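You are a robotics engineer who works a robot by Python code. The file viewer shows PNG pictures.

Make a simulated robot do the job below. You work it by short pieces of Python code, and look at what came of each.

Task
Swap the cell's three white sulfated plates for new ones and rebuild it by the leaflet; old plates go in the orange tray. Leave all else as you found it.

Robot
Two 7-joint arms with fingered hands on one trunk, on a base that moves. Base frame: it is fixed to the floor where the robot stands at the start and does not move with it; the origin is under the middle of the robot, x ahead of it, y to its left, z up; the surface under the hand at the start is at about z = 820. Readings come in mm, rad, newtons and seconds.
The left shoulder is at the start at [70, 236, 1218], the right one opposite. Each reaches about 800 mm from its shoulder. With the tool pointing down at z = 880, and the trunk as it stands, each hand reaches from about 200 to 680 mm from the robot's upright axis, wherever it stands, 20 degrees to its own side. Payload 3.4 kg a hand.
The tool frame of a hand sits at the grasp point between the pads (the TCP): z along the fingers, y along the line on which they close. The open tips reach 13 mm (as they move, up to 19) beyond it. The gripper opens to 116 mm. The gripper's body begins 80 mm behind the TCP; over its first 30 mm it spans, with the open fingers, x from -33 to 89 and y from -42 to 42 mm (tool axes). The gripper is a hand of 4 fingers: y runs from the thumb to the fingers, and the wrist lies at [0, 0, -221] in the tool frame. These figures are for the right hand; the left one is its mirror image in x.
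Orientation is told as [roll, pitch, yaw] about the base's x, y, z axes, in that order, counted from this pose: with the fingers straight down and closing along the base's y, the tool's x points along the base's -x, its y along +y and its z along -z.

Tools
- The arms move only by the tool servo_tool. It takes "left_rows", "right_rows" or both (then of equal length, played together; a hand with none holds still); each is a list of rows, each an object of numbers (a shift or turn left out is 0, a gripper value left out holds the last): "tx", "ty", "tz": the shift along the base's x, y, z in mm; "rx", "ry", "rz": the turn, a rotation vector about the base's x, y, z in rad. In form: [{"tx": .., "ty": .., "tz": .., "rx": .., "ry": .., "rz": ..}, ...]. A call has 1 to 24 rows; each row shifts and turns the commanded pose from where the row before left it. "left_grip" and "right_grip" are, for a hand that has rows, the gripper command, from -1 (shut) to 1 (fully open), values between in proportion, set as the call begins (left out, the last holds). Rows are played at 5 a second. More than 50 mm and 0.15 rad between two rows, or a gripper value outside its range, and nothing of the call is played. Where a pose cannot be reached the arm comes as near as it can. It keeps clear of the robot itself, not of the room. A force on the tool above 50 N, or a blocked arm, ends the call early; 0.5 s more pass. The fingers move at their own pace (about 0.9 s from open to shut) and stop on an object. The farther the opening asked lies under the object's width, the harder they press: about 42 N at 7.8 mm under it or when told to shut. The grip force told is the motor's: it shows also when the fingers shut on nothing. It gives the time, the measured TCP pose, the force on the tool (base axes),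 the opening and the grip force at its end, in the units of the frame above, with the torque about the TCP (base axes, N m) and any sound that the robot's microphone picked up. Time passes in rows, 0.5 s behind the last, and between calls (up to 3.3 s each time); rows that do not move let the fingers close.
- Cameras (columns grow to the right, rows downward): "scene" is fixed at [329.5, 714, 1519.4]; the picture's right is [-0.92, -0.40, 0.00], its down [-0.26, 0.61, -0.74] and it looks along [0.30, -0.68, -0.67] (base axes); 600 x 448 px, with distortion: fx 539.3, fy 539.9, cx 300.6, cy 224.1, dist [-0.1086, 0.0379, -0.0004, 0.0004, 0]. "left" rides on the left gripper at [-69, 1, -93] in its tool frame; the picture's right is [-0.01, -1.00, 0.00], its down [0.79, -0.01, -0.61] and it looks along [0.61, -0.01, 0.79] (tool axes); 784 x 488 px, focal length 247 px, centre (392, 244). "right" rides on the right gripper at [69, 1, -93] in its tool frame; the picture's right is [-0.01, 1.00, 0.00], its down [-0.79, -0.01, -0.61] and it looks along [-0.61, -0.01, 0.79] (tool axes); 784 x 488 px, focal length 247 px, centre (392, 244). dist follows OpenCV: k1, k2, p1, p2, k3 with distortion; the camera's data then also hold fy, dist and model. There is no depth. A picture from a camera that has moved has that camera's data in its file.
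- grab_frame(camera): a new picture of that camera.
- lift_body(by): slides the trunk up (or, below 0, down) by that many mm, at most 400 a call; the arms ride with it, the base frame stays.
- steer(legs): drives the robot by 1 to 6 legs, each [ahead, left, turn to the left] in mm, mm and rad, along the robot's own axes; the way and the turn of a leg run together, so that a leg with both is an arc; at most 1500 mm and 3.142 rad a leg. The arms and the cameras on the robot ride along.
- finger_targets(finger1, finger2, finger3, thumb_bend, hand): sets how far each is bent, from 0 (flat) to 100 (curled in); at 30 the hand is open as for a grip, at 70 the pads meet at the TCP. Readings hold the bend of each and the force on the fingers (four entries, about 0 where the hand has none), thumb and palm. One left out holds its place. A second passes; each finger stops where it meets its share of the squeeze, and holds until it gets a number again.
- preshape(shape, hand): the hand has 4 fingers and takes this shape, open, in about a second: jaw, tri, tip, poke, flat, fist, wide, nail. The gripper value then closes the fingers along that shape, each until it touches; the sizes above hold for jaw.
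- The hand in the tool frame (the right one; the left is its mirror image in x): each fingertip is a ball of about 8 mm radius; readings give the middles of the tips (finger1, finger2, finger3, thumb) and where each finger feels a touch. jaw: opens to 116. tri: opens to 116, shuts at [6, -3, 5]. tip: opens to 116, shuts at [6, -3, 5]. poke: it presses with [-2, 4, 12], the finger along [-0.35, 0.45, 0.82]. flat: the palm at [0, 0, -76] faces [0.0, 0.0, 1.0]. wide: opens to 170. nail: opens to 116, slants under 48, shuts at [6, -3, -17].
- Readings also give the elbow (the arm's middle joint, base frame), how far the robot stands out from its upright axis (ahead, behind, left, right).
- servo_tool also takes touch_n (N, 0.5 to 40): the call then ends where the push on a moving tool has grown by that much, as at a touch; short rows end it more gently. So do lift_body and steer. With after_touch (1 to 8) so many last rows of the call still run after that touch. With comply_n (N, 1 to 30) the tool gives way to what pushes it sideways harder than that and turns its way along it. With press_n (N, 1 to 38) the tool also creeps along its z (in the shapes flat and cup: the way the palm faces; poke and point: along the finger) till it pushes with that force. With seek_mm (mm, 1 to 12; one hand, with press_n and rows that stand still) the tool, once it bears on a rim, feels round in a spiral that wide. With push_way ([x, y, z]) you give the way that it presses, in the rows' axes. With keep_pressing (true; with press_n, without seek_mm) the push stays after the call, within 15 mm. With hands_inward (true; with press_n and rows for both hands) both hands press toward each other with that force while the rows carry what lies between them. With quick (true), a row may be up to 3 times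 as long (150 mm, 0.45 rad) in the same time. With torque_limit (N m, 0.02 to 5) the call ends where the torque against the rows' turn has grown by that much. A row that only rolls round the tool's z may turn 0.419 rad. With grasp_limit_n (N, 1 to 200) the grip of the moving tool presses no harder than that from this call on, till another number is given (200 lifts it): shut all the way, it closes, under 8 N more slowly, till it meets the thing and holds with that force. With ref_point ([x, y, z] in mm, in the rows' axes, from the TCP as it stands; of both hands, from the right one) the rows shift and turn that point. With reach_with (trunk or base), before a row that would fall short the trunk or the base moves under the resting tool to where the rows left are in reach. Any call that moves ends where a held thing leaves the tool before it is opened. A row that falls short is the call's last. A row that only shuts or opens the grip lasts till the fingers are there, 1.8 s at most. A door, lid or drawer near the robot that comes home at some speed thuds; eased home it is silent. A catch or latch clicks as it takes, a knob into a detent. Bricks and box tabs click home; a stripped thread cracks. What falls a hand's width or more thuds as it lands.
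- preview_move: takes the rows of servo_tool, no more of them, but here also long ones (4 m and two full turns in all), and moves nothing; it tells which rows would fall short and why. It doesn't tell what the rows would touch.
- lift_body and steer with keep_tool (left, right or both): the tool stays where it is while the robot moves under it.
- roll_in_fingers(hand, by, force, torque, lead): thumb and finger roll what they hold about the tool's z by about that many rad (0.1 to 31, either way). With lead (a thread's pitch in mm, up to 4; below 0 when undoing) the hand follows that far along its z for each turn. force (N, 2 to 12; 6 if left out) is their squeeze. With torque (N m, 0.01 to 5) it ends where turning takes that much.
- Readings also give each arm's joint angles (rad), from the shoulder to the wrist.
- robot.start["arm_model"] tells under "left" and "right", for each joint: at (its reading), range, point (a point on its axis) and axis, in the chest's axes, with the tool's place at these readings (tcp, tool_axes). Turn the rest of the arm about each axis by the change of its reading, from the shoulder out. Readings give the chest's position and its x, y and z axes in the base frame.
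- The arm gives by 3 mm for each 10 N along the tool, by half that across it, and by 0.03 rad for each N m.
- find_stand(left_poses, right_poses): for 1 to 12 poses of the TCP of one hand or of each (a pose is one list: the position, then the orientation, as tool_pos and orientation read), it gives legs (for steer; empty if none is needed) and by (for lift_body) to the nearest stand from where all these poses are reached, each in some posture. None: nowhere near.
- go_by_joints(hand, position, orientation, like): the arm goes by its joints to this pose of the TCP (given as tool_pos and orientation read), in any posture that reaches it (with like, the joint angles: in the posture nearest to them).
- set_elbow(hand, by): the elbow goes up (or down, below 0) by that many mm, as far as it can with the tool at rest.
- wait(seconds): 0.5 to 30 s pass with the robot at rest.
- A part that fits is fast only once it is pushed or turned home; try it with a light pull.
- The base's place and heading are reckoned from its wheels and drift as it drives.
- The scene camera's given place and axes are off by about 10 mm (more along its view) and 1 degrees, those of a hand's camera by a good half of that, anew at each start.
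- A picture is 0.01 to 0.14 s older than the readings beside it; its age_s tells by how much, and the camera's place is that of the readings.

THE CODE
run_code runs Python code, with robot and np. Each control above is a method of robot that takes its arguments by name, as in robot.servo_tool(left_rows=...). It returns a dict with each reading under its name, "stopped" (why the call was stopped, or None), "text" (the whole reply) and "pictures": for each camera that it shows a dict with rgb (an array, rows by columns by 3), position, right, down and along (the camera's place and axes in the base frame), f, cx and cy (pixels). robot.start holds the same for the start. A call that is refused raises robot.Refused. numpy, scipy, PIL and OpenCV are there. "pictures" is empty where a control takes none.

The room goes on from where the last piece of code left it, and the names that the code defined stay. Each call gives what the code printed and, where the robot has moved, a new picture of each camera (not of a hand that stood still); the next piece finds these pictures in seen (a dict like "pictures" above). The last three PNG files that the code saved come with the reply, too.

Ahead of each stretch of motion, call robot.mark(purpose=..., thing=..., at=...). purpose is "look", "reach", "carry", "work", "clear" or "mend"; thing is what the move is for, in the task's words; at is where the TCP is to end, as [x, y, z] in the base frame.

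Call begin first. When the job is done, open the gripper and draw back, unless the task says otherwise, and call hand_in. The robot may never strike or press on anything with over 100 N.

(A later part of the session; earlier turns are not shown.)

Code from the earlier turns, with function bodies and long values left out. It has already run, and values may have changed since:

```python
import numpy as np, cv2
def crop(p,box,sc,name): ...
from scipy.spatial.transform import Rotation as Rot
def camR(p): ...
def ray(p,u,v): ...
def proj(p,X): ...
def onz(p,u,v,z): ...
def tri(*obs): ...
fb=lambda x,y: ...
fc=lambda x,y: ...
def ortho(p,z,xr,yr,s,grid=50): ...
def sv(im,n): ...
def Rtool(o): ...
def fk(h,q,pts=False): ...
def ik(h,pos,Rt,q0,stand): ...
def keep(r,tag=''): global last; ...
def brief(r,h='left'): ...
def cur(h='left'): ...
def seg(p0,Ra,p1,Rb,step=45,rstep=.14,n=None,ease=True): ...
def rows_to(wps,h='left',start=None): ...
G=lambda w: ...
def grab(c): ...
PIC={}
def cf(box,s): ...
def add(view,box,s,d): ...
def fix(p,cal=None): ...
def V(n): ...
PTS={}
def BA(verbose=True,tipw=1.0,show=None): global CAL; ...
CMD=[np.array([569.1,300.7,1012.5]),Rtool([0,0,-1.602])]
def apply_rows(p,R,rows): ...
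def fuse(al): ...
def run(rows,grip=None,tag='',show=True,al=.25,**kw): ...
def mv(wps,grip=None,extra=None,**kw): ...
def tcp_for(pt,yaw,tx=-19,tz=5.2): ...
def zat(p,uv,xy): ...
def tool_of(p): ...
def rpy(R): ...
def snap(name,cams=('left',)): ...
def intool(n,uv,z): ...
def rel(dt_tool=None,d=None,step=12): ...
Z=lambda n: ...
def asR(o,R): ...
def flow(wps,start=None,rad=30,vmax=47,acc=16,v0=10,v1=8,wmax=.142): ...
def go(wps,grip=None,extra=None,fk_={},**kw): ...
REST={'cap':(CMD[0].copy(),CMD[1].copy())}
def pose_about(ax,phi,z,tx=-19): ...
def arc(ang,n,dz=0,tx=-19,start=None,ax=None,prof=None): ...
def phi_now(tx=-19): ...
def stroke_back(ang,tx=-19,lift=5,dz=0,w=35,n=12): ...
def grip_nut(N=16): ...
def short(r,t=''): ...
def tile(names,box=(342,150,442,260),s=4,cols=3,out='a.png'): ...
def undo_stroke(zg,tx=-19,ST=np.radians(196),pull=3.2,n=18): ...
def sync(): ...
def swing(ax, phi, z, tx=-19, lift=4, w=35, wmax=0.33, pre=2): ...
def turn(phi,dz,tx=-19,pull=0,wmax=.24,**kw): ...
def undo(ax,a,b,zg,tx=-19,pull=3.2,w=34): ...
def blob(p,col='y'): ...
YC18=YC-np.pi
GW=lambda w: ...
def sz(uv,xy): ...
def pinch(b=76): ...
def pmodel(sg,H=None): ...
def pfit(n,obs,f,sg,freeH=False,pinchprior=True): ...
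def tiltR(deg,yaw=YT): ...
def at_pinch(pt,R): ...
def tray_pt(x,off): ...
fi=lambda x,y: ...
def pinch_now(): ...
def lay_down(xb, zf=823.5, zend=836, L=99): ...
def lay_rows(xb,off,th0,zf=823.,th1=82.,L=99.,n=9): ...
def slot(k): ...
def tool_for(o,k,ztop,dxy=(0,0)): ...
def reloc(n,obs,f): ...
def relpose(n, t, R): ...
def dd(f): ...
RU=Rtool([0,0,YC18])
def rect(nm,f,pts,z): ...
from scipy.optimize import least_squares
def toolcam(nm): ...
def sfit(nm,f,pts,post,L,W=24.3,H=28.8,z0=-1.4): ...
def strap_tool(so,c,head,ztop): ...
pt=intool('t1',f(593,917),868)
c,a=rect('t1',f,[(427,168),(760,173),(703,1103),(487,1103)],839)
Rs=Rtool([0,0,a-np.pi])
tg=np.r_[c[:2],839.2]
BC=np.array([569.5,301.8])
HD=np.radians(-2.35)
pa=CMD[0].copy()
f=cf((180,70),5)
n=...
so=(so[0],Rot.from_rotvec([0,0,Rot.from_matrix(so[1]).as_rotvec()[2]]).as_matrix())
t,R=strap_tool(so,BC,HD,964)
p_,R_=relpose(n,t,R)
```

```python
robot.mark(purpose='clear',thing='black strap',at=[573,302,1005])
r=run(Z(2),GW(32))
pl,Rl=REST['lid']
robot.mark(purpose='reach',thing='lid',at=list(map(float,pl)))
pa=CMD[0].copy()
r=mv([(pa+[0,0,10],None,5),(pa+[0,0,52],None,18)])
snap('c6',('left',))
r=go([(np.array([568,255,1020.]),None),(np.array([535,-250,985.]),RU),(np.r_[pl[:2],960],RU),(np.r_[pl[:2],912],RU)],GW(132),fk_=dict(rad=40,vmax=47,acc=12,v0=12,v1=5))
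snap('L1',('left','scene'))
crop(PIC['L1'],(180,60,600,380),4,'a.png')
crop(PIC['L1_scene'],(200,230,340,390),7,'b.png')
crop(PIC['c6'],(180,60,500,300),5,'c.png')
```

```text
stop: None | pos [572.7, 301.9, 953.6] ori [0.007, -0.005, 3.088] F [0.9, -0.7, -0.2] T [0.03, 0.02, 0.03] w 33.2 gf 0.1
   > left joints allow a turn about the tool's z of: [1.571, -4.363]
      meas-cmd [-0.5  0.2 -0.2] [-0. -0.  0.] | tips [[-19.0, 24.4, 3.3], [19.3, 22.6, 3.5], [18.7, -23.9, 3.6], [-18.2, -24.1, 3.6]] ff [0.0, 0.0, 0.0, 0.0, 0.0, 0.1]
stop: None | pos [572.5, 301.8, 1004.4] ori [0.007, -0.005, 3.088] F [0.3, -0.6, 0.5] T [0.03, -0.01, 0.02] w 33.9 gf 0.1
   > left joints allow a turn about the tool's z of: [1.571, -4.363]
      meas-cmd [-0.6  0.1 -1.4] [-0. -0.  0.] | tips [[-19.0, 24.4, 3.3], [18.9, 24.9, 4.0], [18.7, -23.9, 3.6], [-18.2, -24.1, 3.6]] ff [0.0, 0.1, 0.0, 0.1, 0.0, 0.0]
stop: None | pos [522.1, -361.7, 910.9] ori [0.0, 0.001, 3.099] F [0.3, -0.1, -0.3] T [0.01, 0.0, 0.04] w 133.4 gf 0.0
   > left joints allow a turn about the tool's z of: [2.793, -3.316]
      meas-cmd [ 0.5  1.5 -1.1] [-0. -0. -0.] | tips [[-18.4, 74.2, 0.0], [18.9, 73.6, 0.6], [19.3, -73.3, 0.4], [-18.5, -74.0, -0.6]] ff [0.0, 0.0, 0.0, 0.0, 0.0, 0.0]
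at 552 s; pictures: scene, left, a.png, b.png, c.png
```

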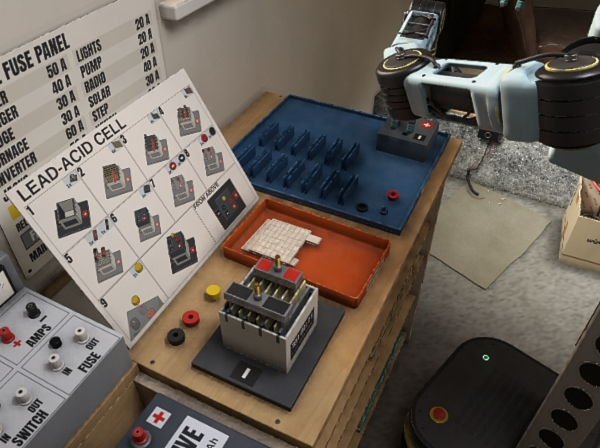

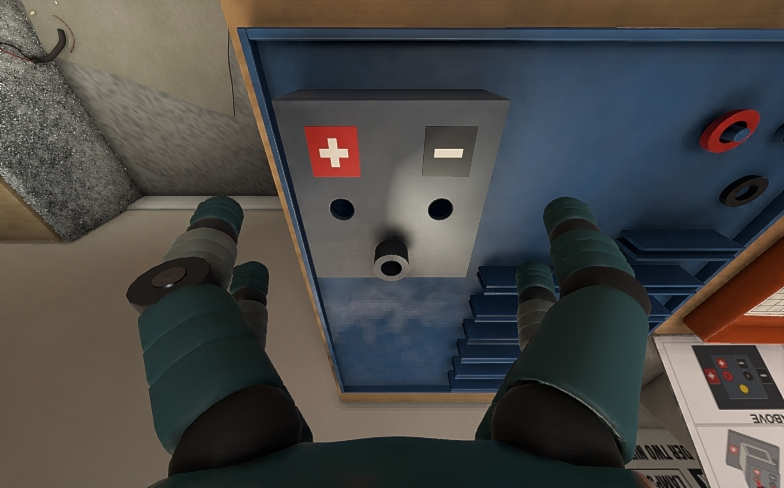

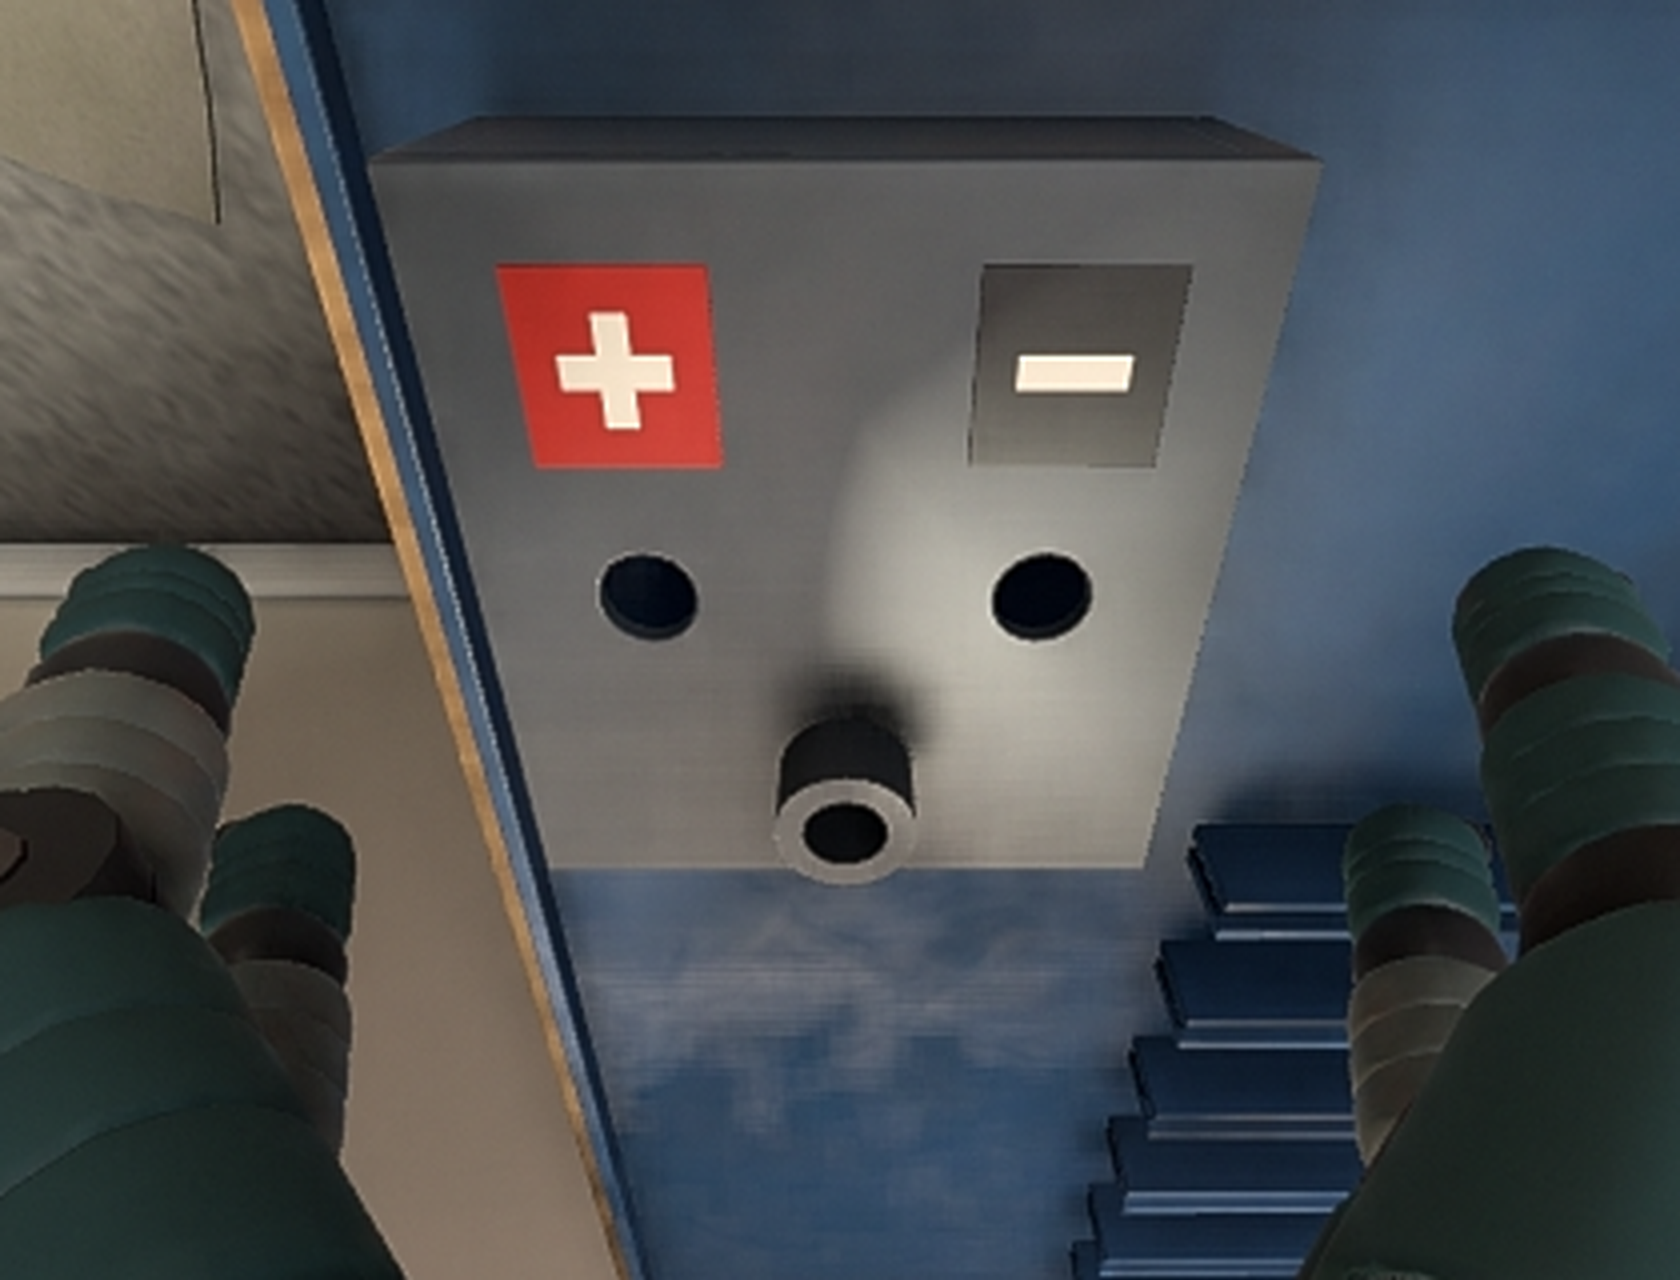

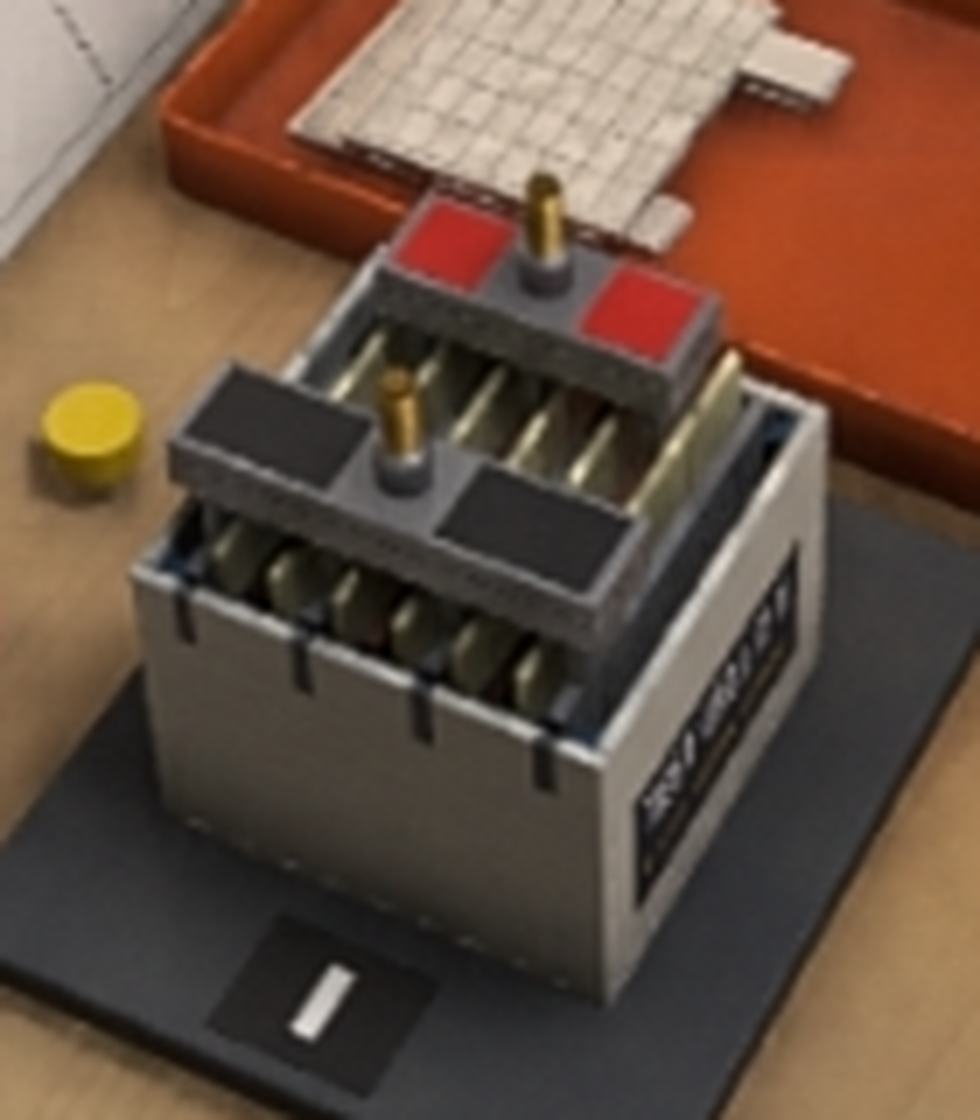

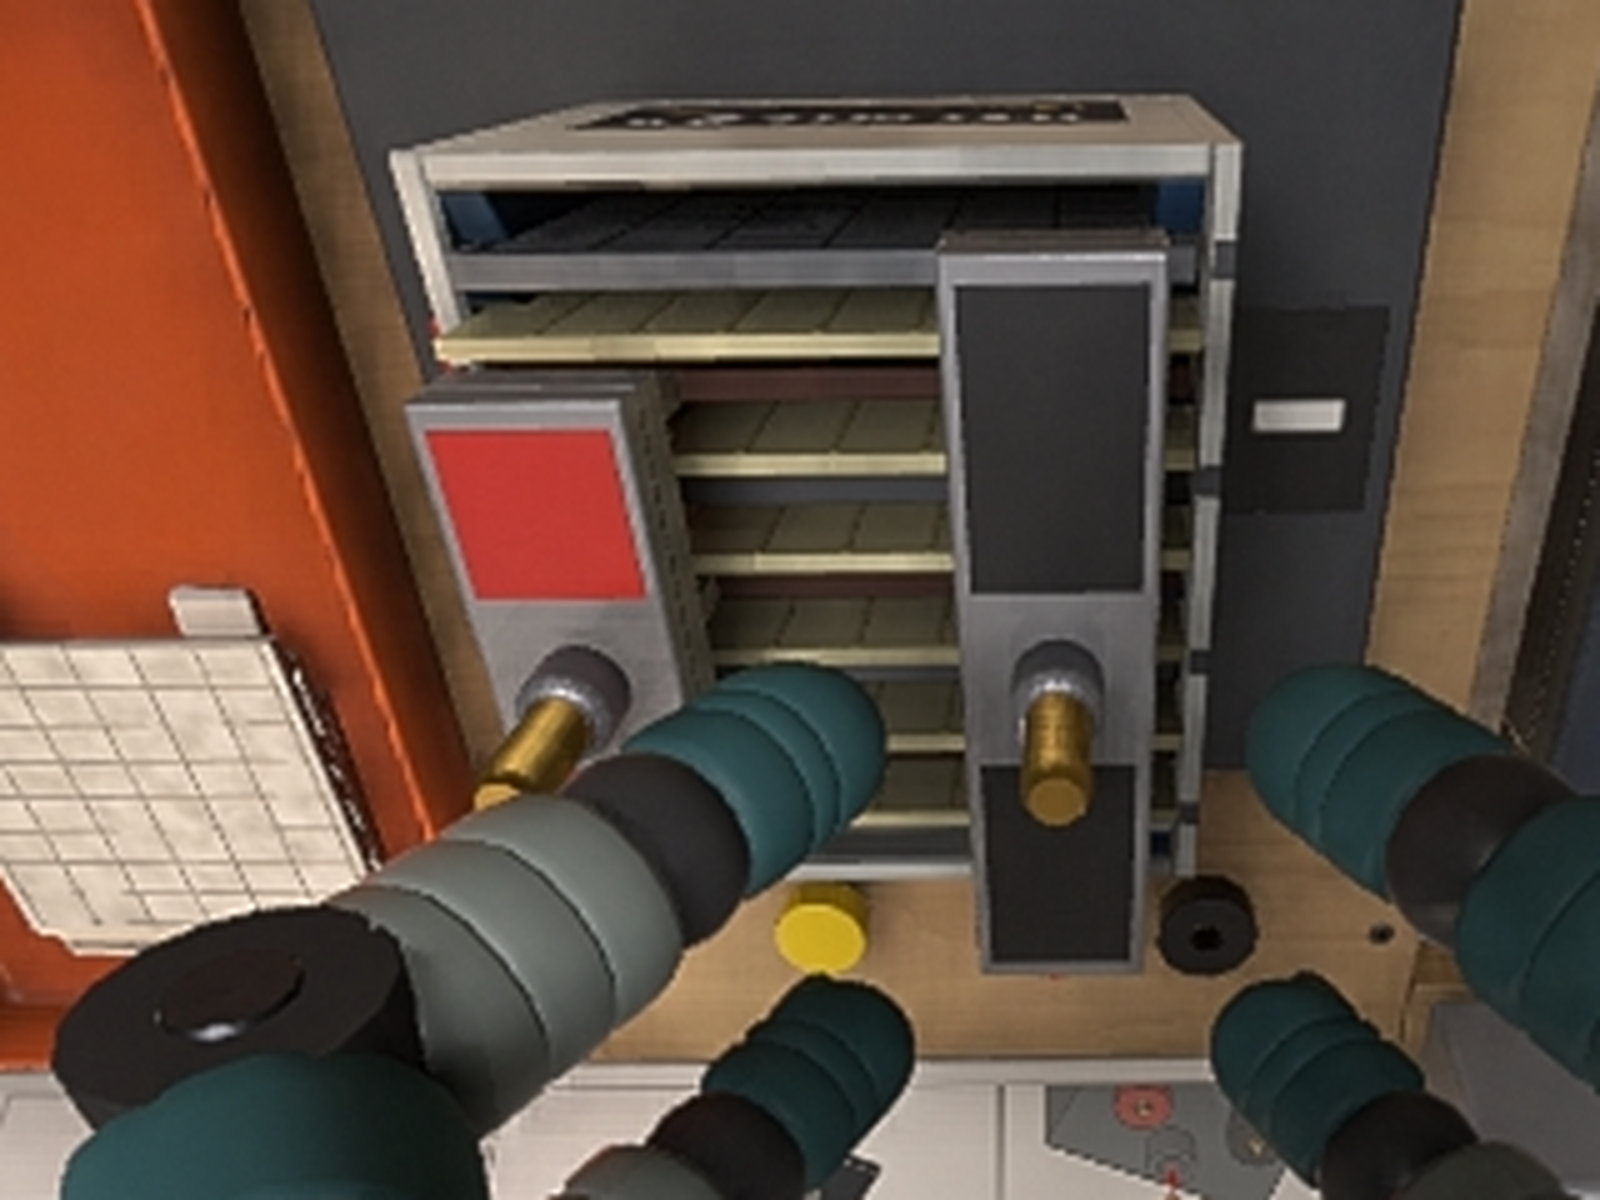

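```python
f=cf((180,60),5)
n=reloc('c6',dict(case_fr=(389,151),case_fl=(1245,140),s1r=(438,352),s1l=(1202,339),s2l=(1196,458),s3l=(1189,561)),f)
print('bpost',intool(n,f(1056,801),982.3)[0],'rpost',intool(n,f(503,803),982.3)[0])
rect(n,f,[(937,253),(1168,250),(1143,973),(980,972)],953.4)
print({k:np.round(PTS[k],1) for k in ('lid_fr','lid_fl','lid_br','neck')})
f=cf((180,60),4)
for z in (870,872,874):
    c,a=rect('L1',f,[(367,160),(1324,159),(1144,868),(550,870)],z)
    h1=intool('L1',f(648,596),z)[0];h2=intool('L1',f(1041,596),z)[0]; print('  holes',h1,h2,np.linalg.norm(h1-h2))
print(intool('L1',f(478,117),826)[0],intool('L1',f(1212,117),826)[0],PIC['L1']['tp'])
```

```text
reloc [-0.42  0.4  -0.57] [ 0.01 -0.01 -0.03] res 1.2
bpost [569.55 301.63 982.3 ] rpost [566.78 241.22 982.3 ]
centre [569.3  301.69 953.4 ] tool [-1.72  1.   51.94] L 97.1 W 24.3 dir -2.42
{'lid_fr': array([507.8, 219. , 959.6]), 'lid_fl': array([512.4, 329.4, 960.4]), 'lid_br': array([623. , 213.8, 959.4]), 'neck': array([601.4, 270.3, 976. ])}
centre [ 523.75 -362.07  870.  ] tool [ 2.57  0.93 42.07] L 117.7 W 113.0 dir -2.25
  holes [ 522.16 -392.6   870.  ] [ 524.6  -332.13  870.  ] 60.5225801412525
centre [ 522.62 -362.02  872.  ] tool [ 1.44  0.92 40.07] L 115.9 W 111.3 dir -2.25
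  holes [ 521.05 -392.1   872.  ] [ 523.45 -332.53  872.  ] 59.61713104391429
centre [ 521.48 -361.98  874.  ] tool [ 0.3   0.92 38.07] L 114.1 W 109.6 dir -2.25
  holes [ 519.94 -391.6   874.  ] [ 522.3  -332.93  874.  ] 58.7116819465762
[ 462.77 -416.    826.  ] [ 467.13 -303.74  826.  ] [ 521.18 -361.08  912.07]
at 552 s; pictures: none, as the robot has not moved
```

```python
Rl=Rtool([0,0,np.radians(-2.25)-np.pi])
tg=np.array([522.5,-362.4,863.5])
r=mv([(tg+[0,0,18],Rl,15),(tg,Rl,7)],touch_n=5)
r=run(Z(8),-1,grasp_limit_n=28)
snap('L1g',('left',))
crop(PIC['L1g'],(180,60,600,380),4,'a.png')
```

```text
stop: None | pos [522.6, -363.1, 864.3] ori [-0.002, 0.001, 3.099] F [0.0, 0.2, -0.6] T [0.01, -0.01, 0.02] w 133.4 gf 0.1
   > left joints allow a turn about the tool's z of: [2.793, -3.316]
      meas-cmd [ 0.1 -0.7  0.8] [ 0. -0. -0.] | tips [[-18.4, 74.2, 0.0], [18.9, 73.6, 0.6], [19.3, -73.3, 0.4], [-18.5, -74.0, -0.6]] ff [0.1, 0.0, 0.0, 0.0, 0.0, 0.0]
stop: None | pos [522.0, -362.8, 864.1] ori [0.002, 0.003, 3.099] F [-0.2, 1.7, 3.7] T [-0.08, -0.03, -0.03] w 110.9 gf 28.3
   > left joints allow a turn about the tool's z of: [2.793, -3.316]
      meas-cmd [-0.5 -0.2  0.4] [-0. -0. -0.] | tips [[-18.2, 64.6, 5.3], [19.8, 63.8, 5.0], [18.5, -61.8, 6.3], [-18.3, -60.6, 5.0]] ff [30.9, 31.2, 29.5, 0.0, 33.5, 0.0]
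at 557 s; pictures: scene, left, a.png
```

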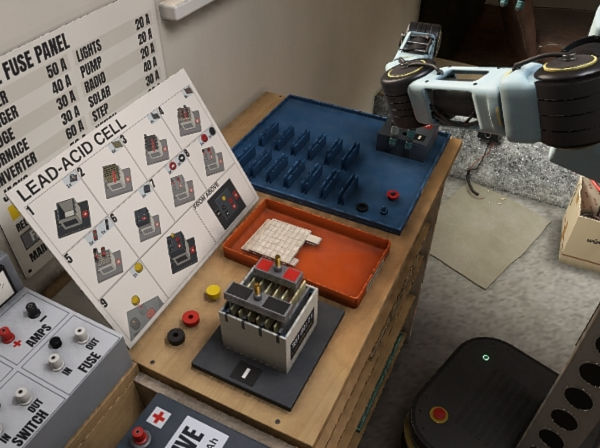

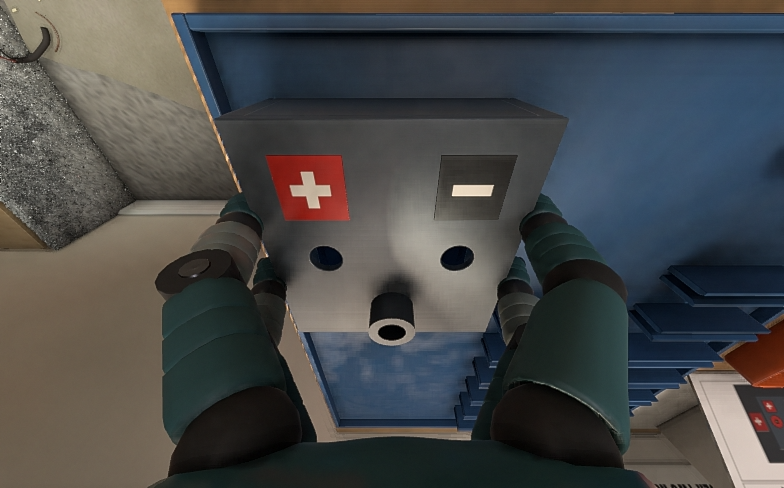

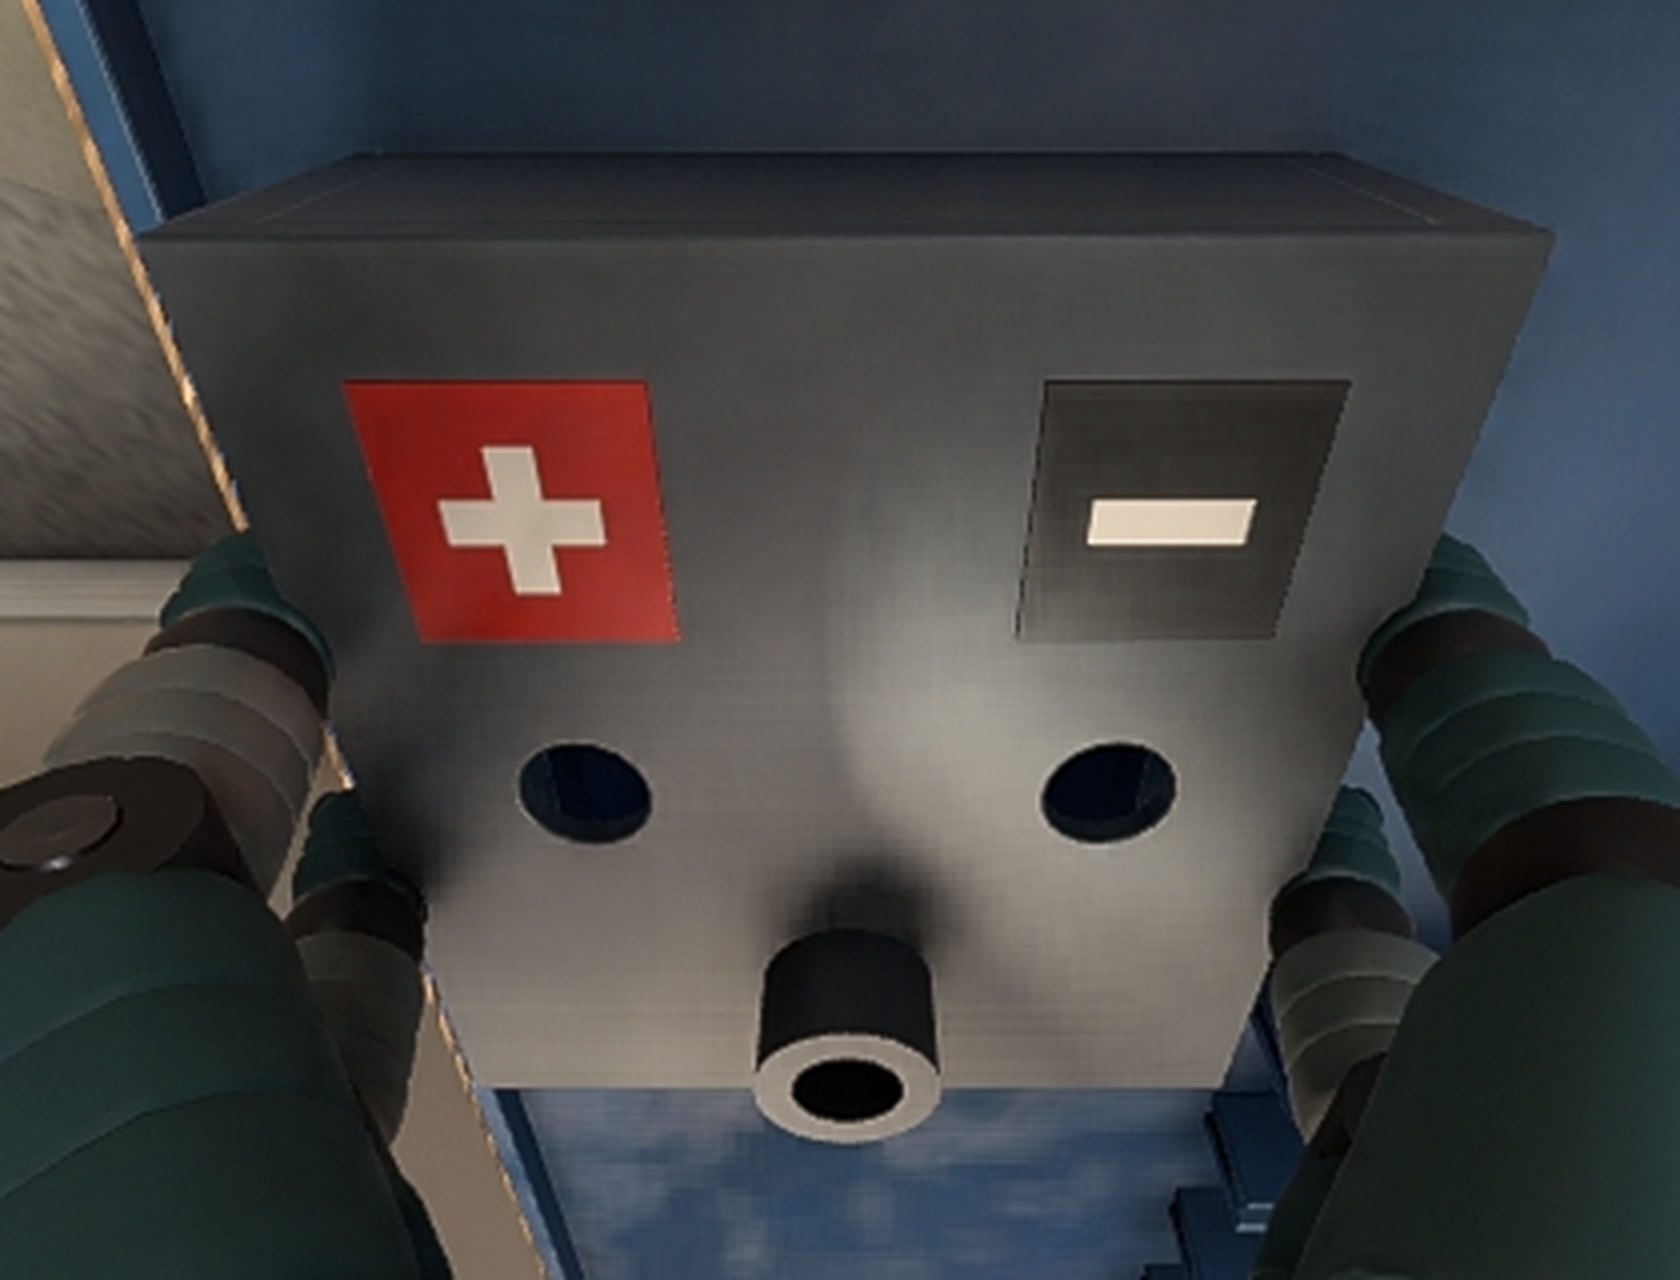

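```python
print({k:np.round(PTS[k],1) for k in ('case_fr','case_fl','case_br','case_bl','pb_c1','pb_c2','plus_base','minus','screw2')})
print('case centre',np.mean([PTS[k] for k in ('case_fr','case_fl','case_br','case_bl')],0))
def lfit(nm,f,pts,holes,bots=None,L=115.3,W=110.5,HH=44.6):
    q=toolcam(nm)
    def mod(x):
        M=[[-L/2,W/2,0],[-L/2,-W/2,0],[L/2,-W/2,0],[L/2,W/2,0],[x[6],29.7,0],[x[6],-29.7,0]]
        if bots: M+=[[-L/2,W/2,x[7]],[-L/2,-W/2,x[7]]]
        return np.array(M)
    U=np.array([f(*uv) for uv in list(pts)+list(holes)+list(bots or [])])
    def res(x):
        P=x[:3]+mod(x)@Rot.from_rotvec(x[3:6]).as_matrix().T
        return np.r_[(np.array(proj(q,P))[:,:2]-U).ravel(),x[6]*0.3,(x[7]-HH)*0.1]
    r_=least_squares(res,[0,0,-8,0,0,0,0,HH])
    print(' lid in tool',r_.x[:3].round(2),'rot',np.degrees(r_.x[3:6]).round(2),'hx,H',r_.x[6:].round(2),'res',np.abs(r_.fun).max().round(2))
    return r_.x[:3],Rot.from_rotvec(r_.x[3:6]).as_matrix()
f=cf((180,60),4)
lo=lfit('L1g',f,[(140,238),(1556,233),(1222,1087),(476,1089)],[(585,793),(1109,792)],[(352,154),(1338,153)])
lo=(lo[0],Rot.from_rotvec([0,0,Rot.from_matrix(lo[1]).as_rotvec()[2]]).as_matrix())
t,R=strap_tool(lo,np.array([568.3,271.7]),np.radians(-2.35),1036); print(t,rpy(R))
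robot.mark(purpose='carry',thing='lid (onto the cell)',at=[float(t[0]),float(t[1]),952.0])
pa=CMD[0].copy()
r=go([(pa+[0,0,75],None),(np.array([545,-100,1030.]),R),(np.array([t[0],150,1052.]),R),(np.array([t[0],t[1],1052.]),R),(t,R)],fk_=dict(rad=22,vmax=42,acc=9,v0=6,v1=4))
snap('L2',('left','scene'))
crop(PIC['L2'],(180,0,620,380),4,'a.png')
crop(PIC['L2_scene'],(190,190,340,380),6,'b.png')
```

```text
{'case_fr': array([511.2, 221.6, 917.7]), 'case_fl': array([515.6, 327.5, 917.5]), 'case_br': array([620.6, 217.3, 919.2]), 'case_bl': array([626.4, 323. , 917.4]), 'pb_c1': array([584.8, 209.4, 833.6]), 'pb_c2': array([545. , 211.2, 834.8]), 'plus_base': array([564.3, 195. , 833. ]), 'minus': array([535.2, 303. , 960.8]), 'screw2': array([717.7, 384.6, 821.1])}
case centre [568.43 272.35 917.95]
 lid in tool [ 0.23  0.67 -6.88] rot [-0.08  0.01 -0.23] hx,H [-0.34 42.86] res 0.87
[ 568.1   272.38 1029.12] [0.  0.  3.1]
stop: None | pos [570.2, 274.2, 1028.9] ori [-0.006, -0.001, 3.102] F [0.2, 0.6, -0.1] T [0.02, 0.01, -0.01] w 110.5 gf 28.3
   > left joints allow a turn about the tool's z of: [1.571, -4.189]
      meas-cmd [ 2.1  1.8 -0.2] [0.01 0.   0.01] | tips [[-18.2, 64.6, 5.3], [19.8, 63.8, 5.0], [18.5, -61.8, 6.3], [-18.3, -60.6, 5.0]] ff [28.1, 28.2, 25.8, 0.1, 30.9, 0.1]
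at 562 s; pictures: scene, left, a.png, b.png
```

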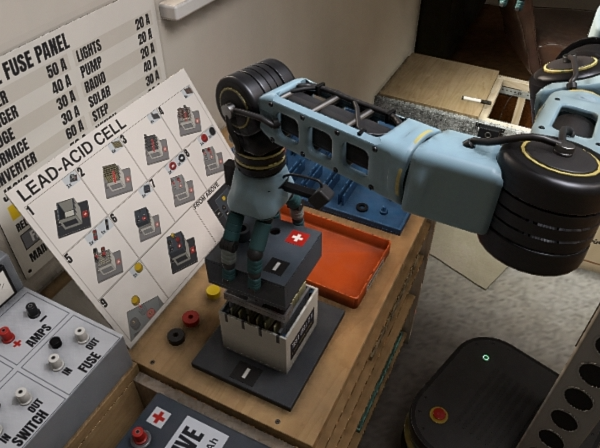

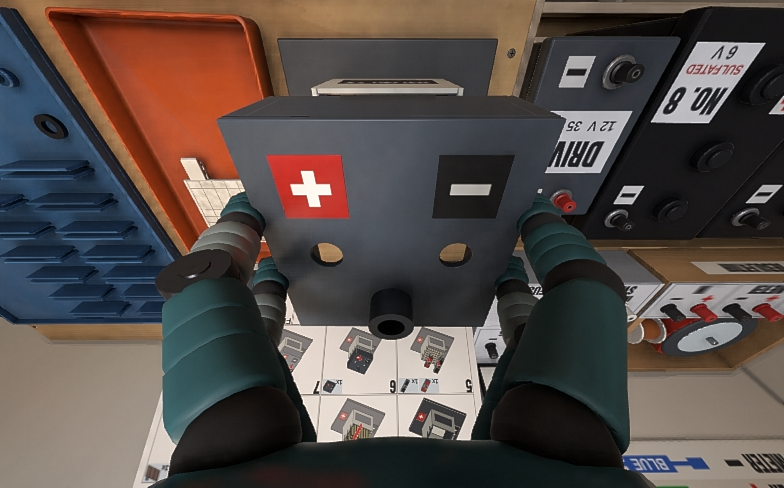

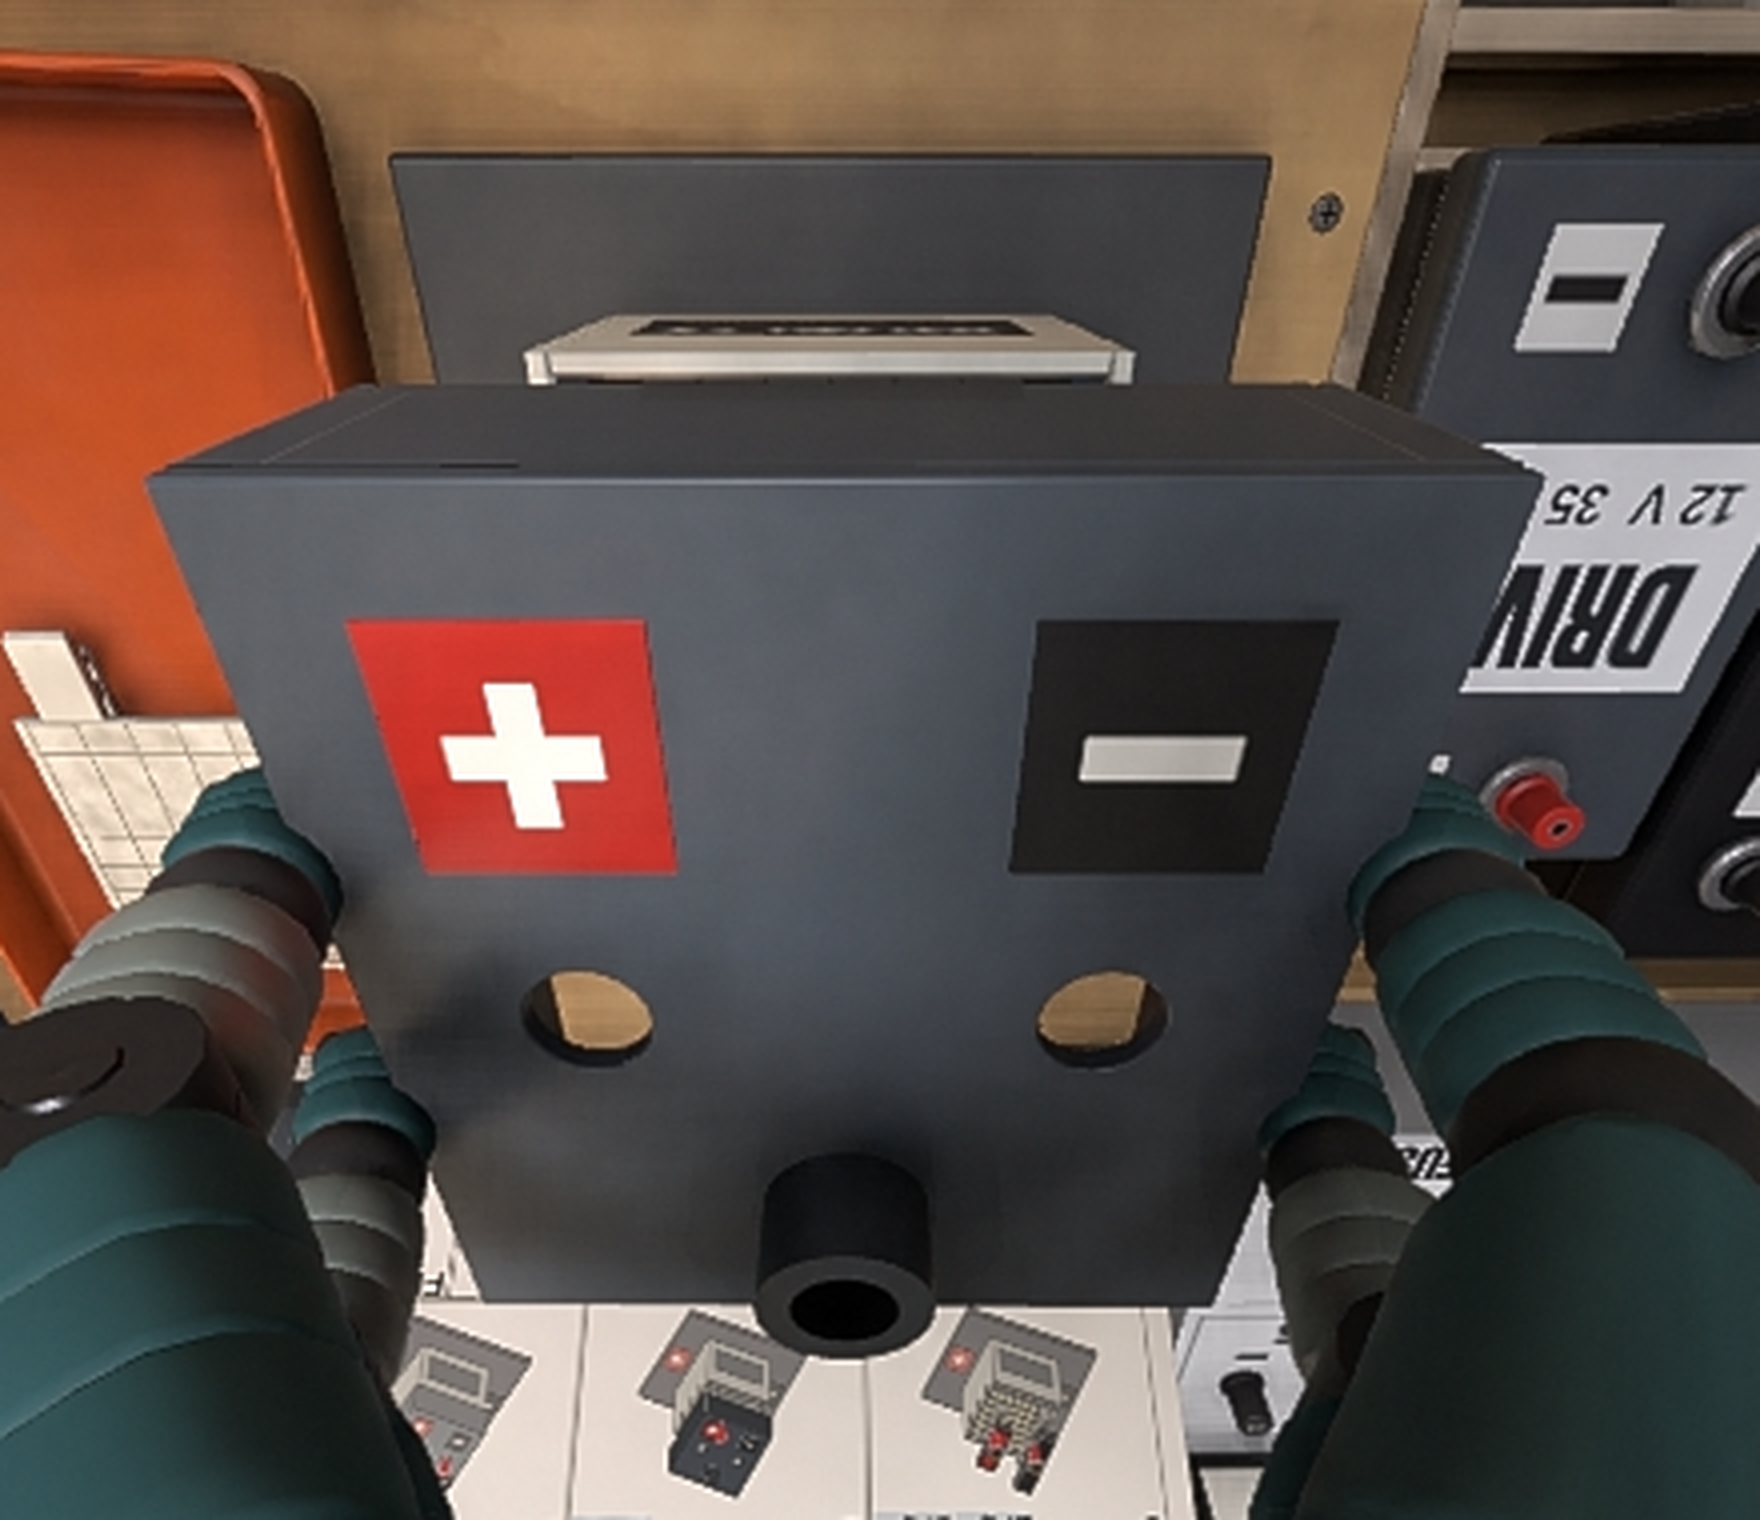

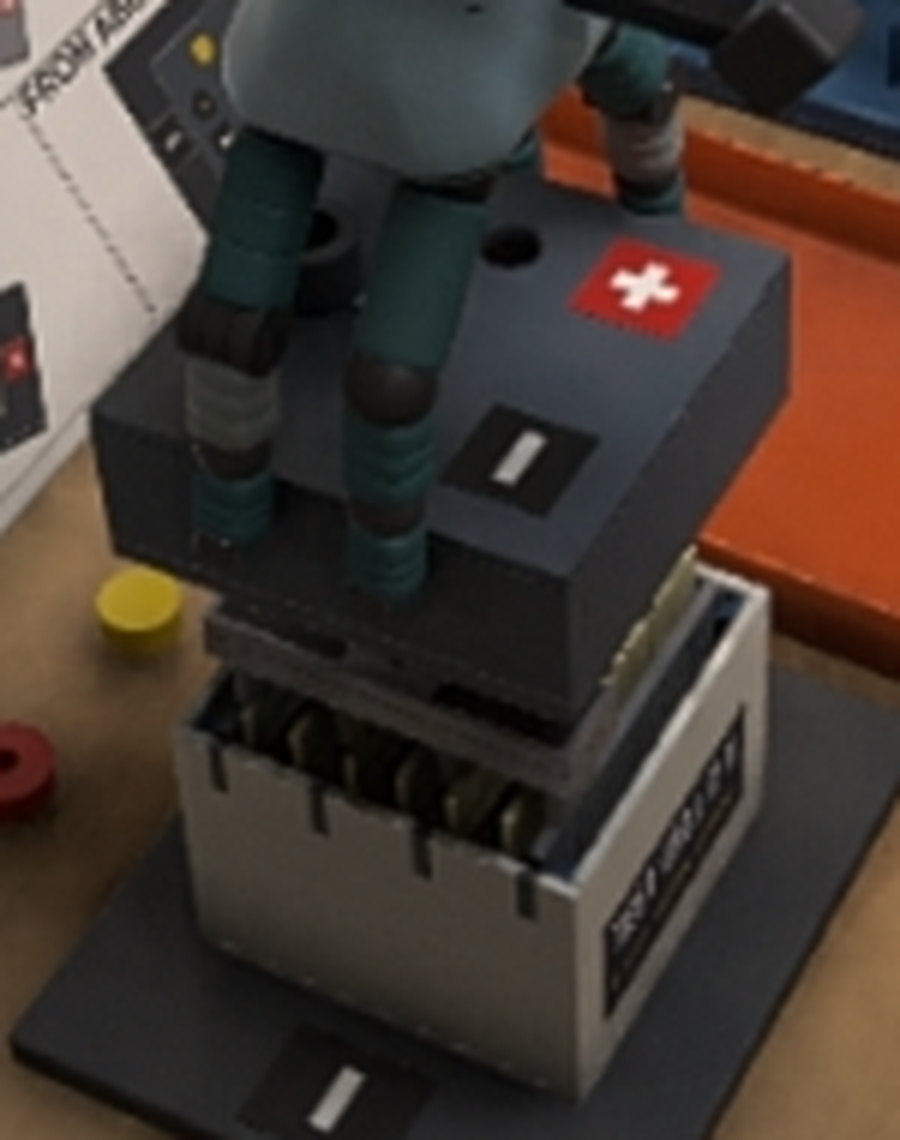

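```python
f=cf((180,0),4)
n=reloc('L2',dict(case_fr=(525,352),case_fl=(1135,352)),f)
lo=lfit(n,f,[(147,478),(1545,476),(1212,1306),(483,1302)],[(587,1019),(1102,1019)],[(358,385),(1336,383)],HH=42.9)
LC=np.array([568.4,272.0])
t,R=strap_tool(lo,LC,np.radians(-2.35),1000)
print(PIC[n]['tp'],PIC['L2']['tp'],t-PIC[n]['tp'],np.degrees(Rot.from_matrix(R@PIC[n]['tR'].T).as_rotvec()), CMD[0], t, rpy(R))
```

```text
reloc [ 0.42  0.73 -0.08] [ 0.07 -0.04 -0.04] res 0.3
 lid in tool [ 0.55  1.05 -4.26] rot [ 0.44 -1.53 -0.27] hx,H [-0.48 43.47] res 0.76
[ 568.08  275.12 1028.4 ] [ 567.66  274.39 1028.48] [ -0.07  -2.08 -32.68] [-0.89 -1.48 -0.16] [ 568.62  272.84 1029.07] [568.02 273.04 995.72] [0.01 0.03 3.1 ]
at 562 s; pictures: none, as the robot has not moved
```

```python
p_,R_=relpose(n,t,R)
tg=np.array([568.2,272.2,988.0])
r=mv([(np.r_[tg[:2],1016],R_,7),(tg,R_,7)],touch_n=3)
snap('L3',('left','scene'))
crop(PIC['L3'],(180,0,620,380),4,'a.png')
crop(PIC['L3_scene'],(190,190,340,380),6,'b.png')
```

```text
stop: None | pos [568.1, 270.7, 985.8] ori [0.008, 0.026, 3.1] F [-0.8, 0.0, -0.5] T [0.02, 0.03, 0.02] w 110.5 gf 28.0
   > left joints allow a turn about the tool's z of: [1.571, -4.189]
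      meas-cmd [-0.1 -1.5 -2.2] [0.01 0.   0.01] | tips [[-18.2, 64.6, 5.3], [19.8, 63.8, 5.0], [18.5, -61.8, 6.3], [-18.3, -60.6, 5.0]] ff [27.9, 28.1, 25.8, 0.1, 31.0, 0.0]
at 565 s; pictures: scene, left, a.png, b.png
```

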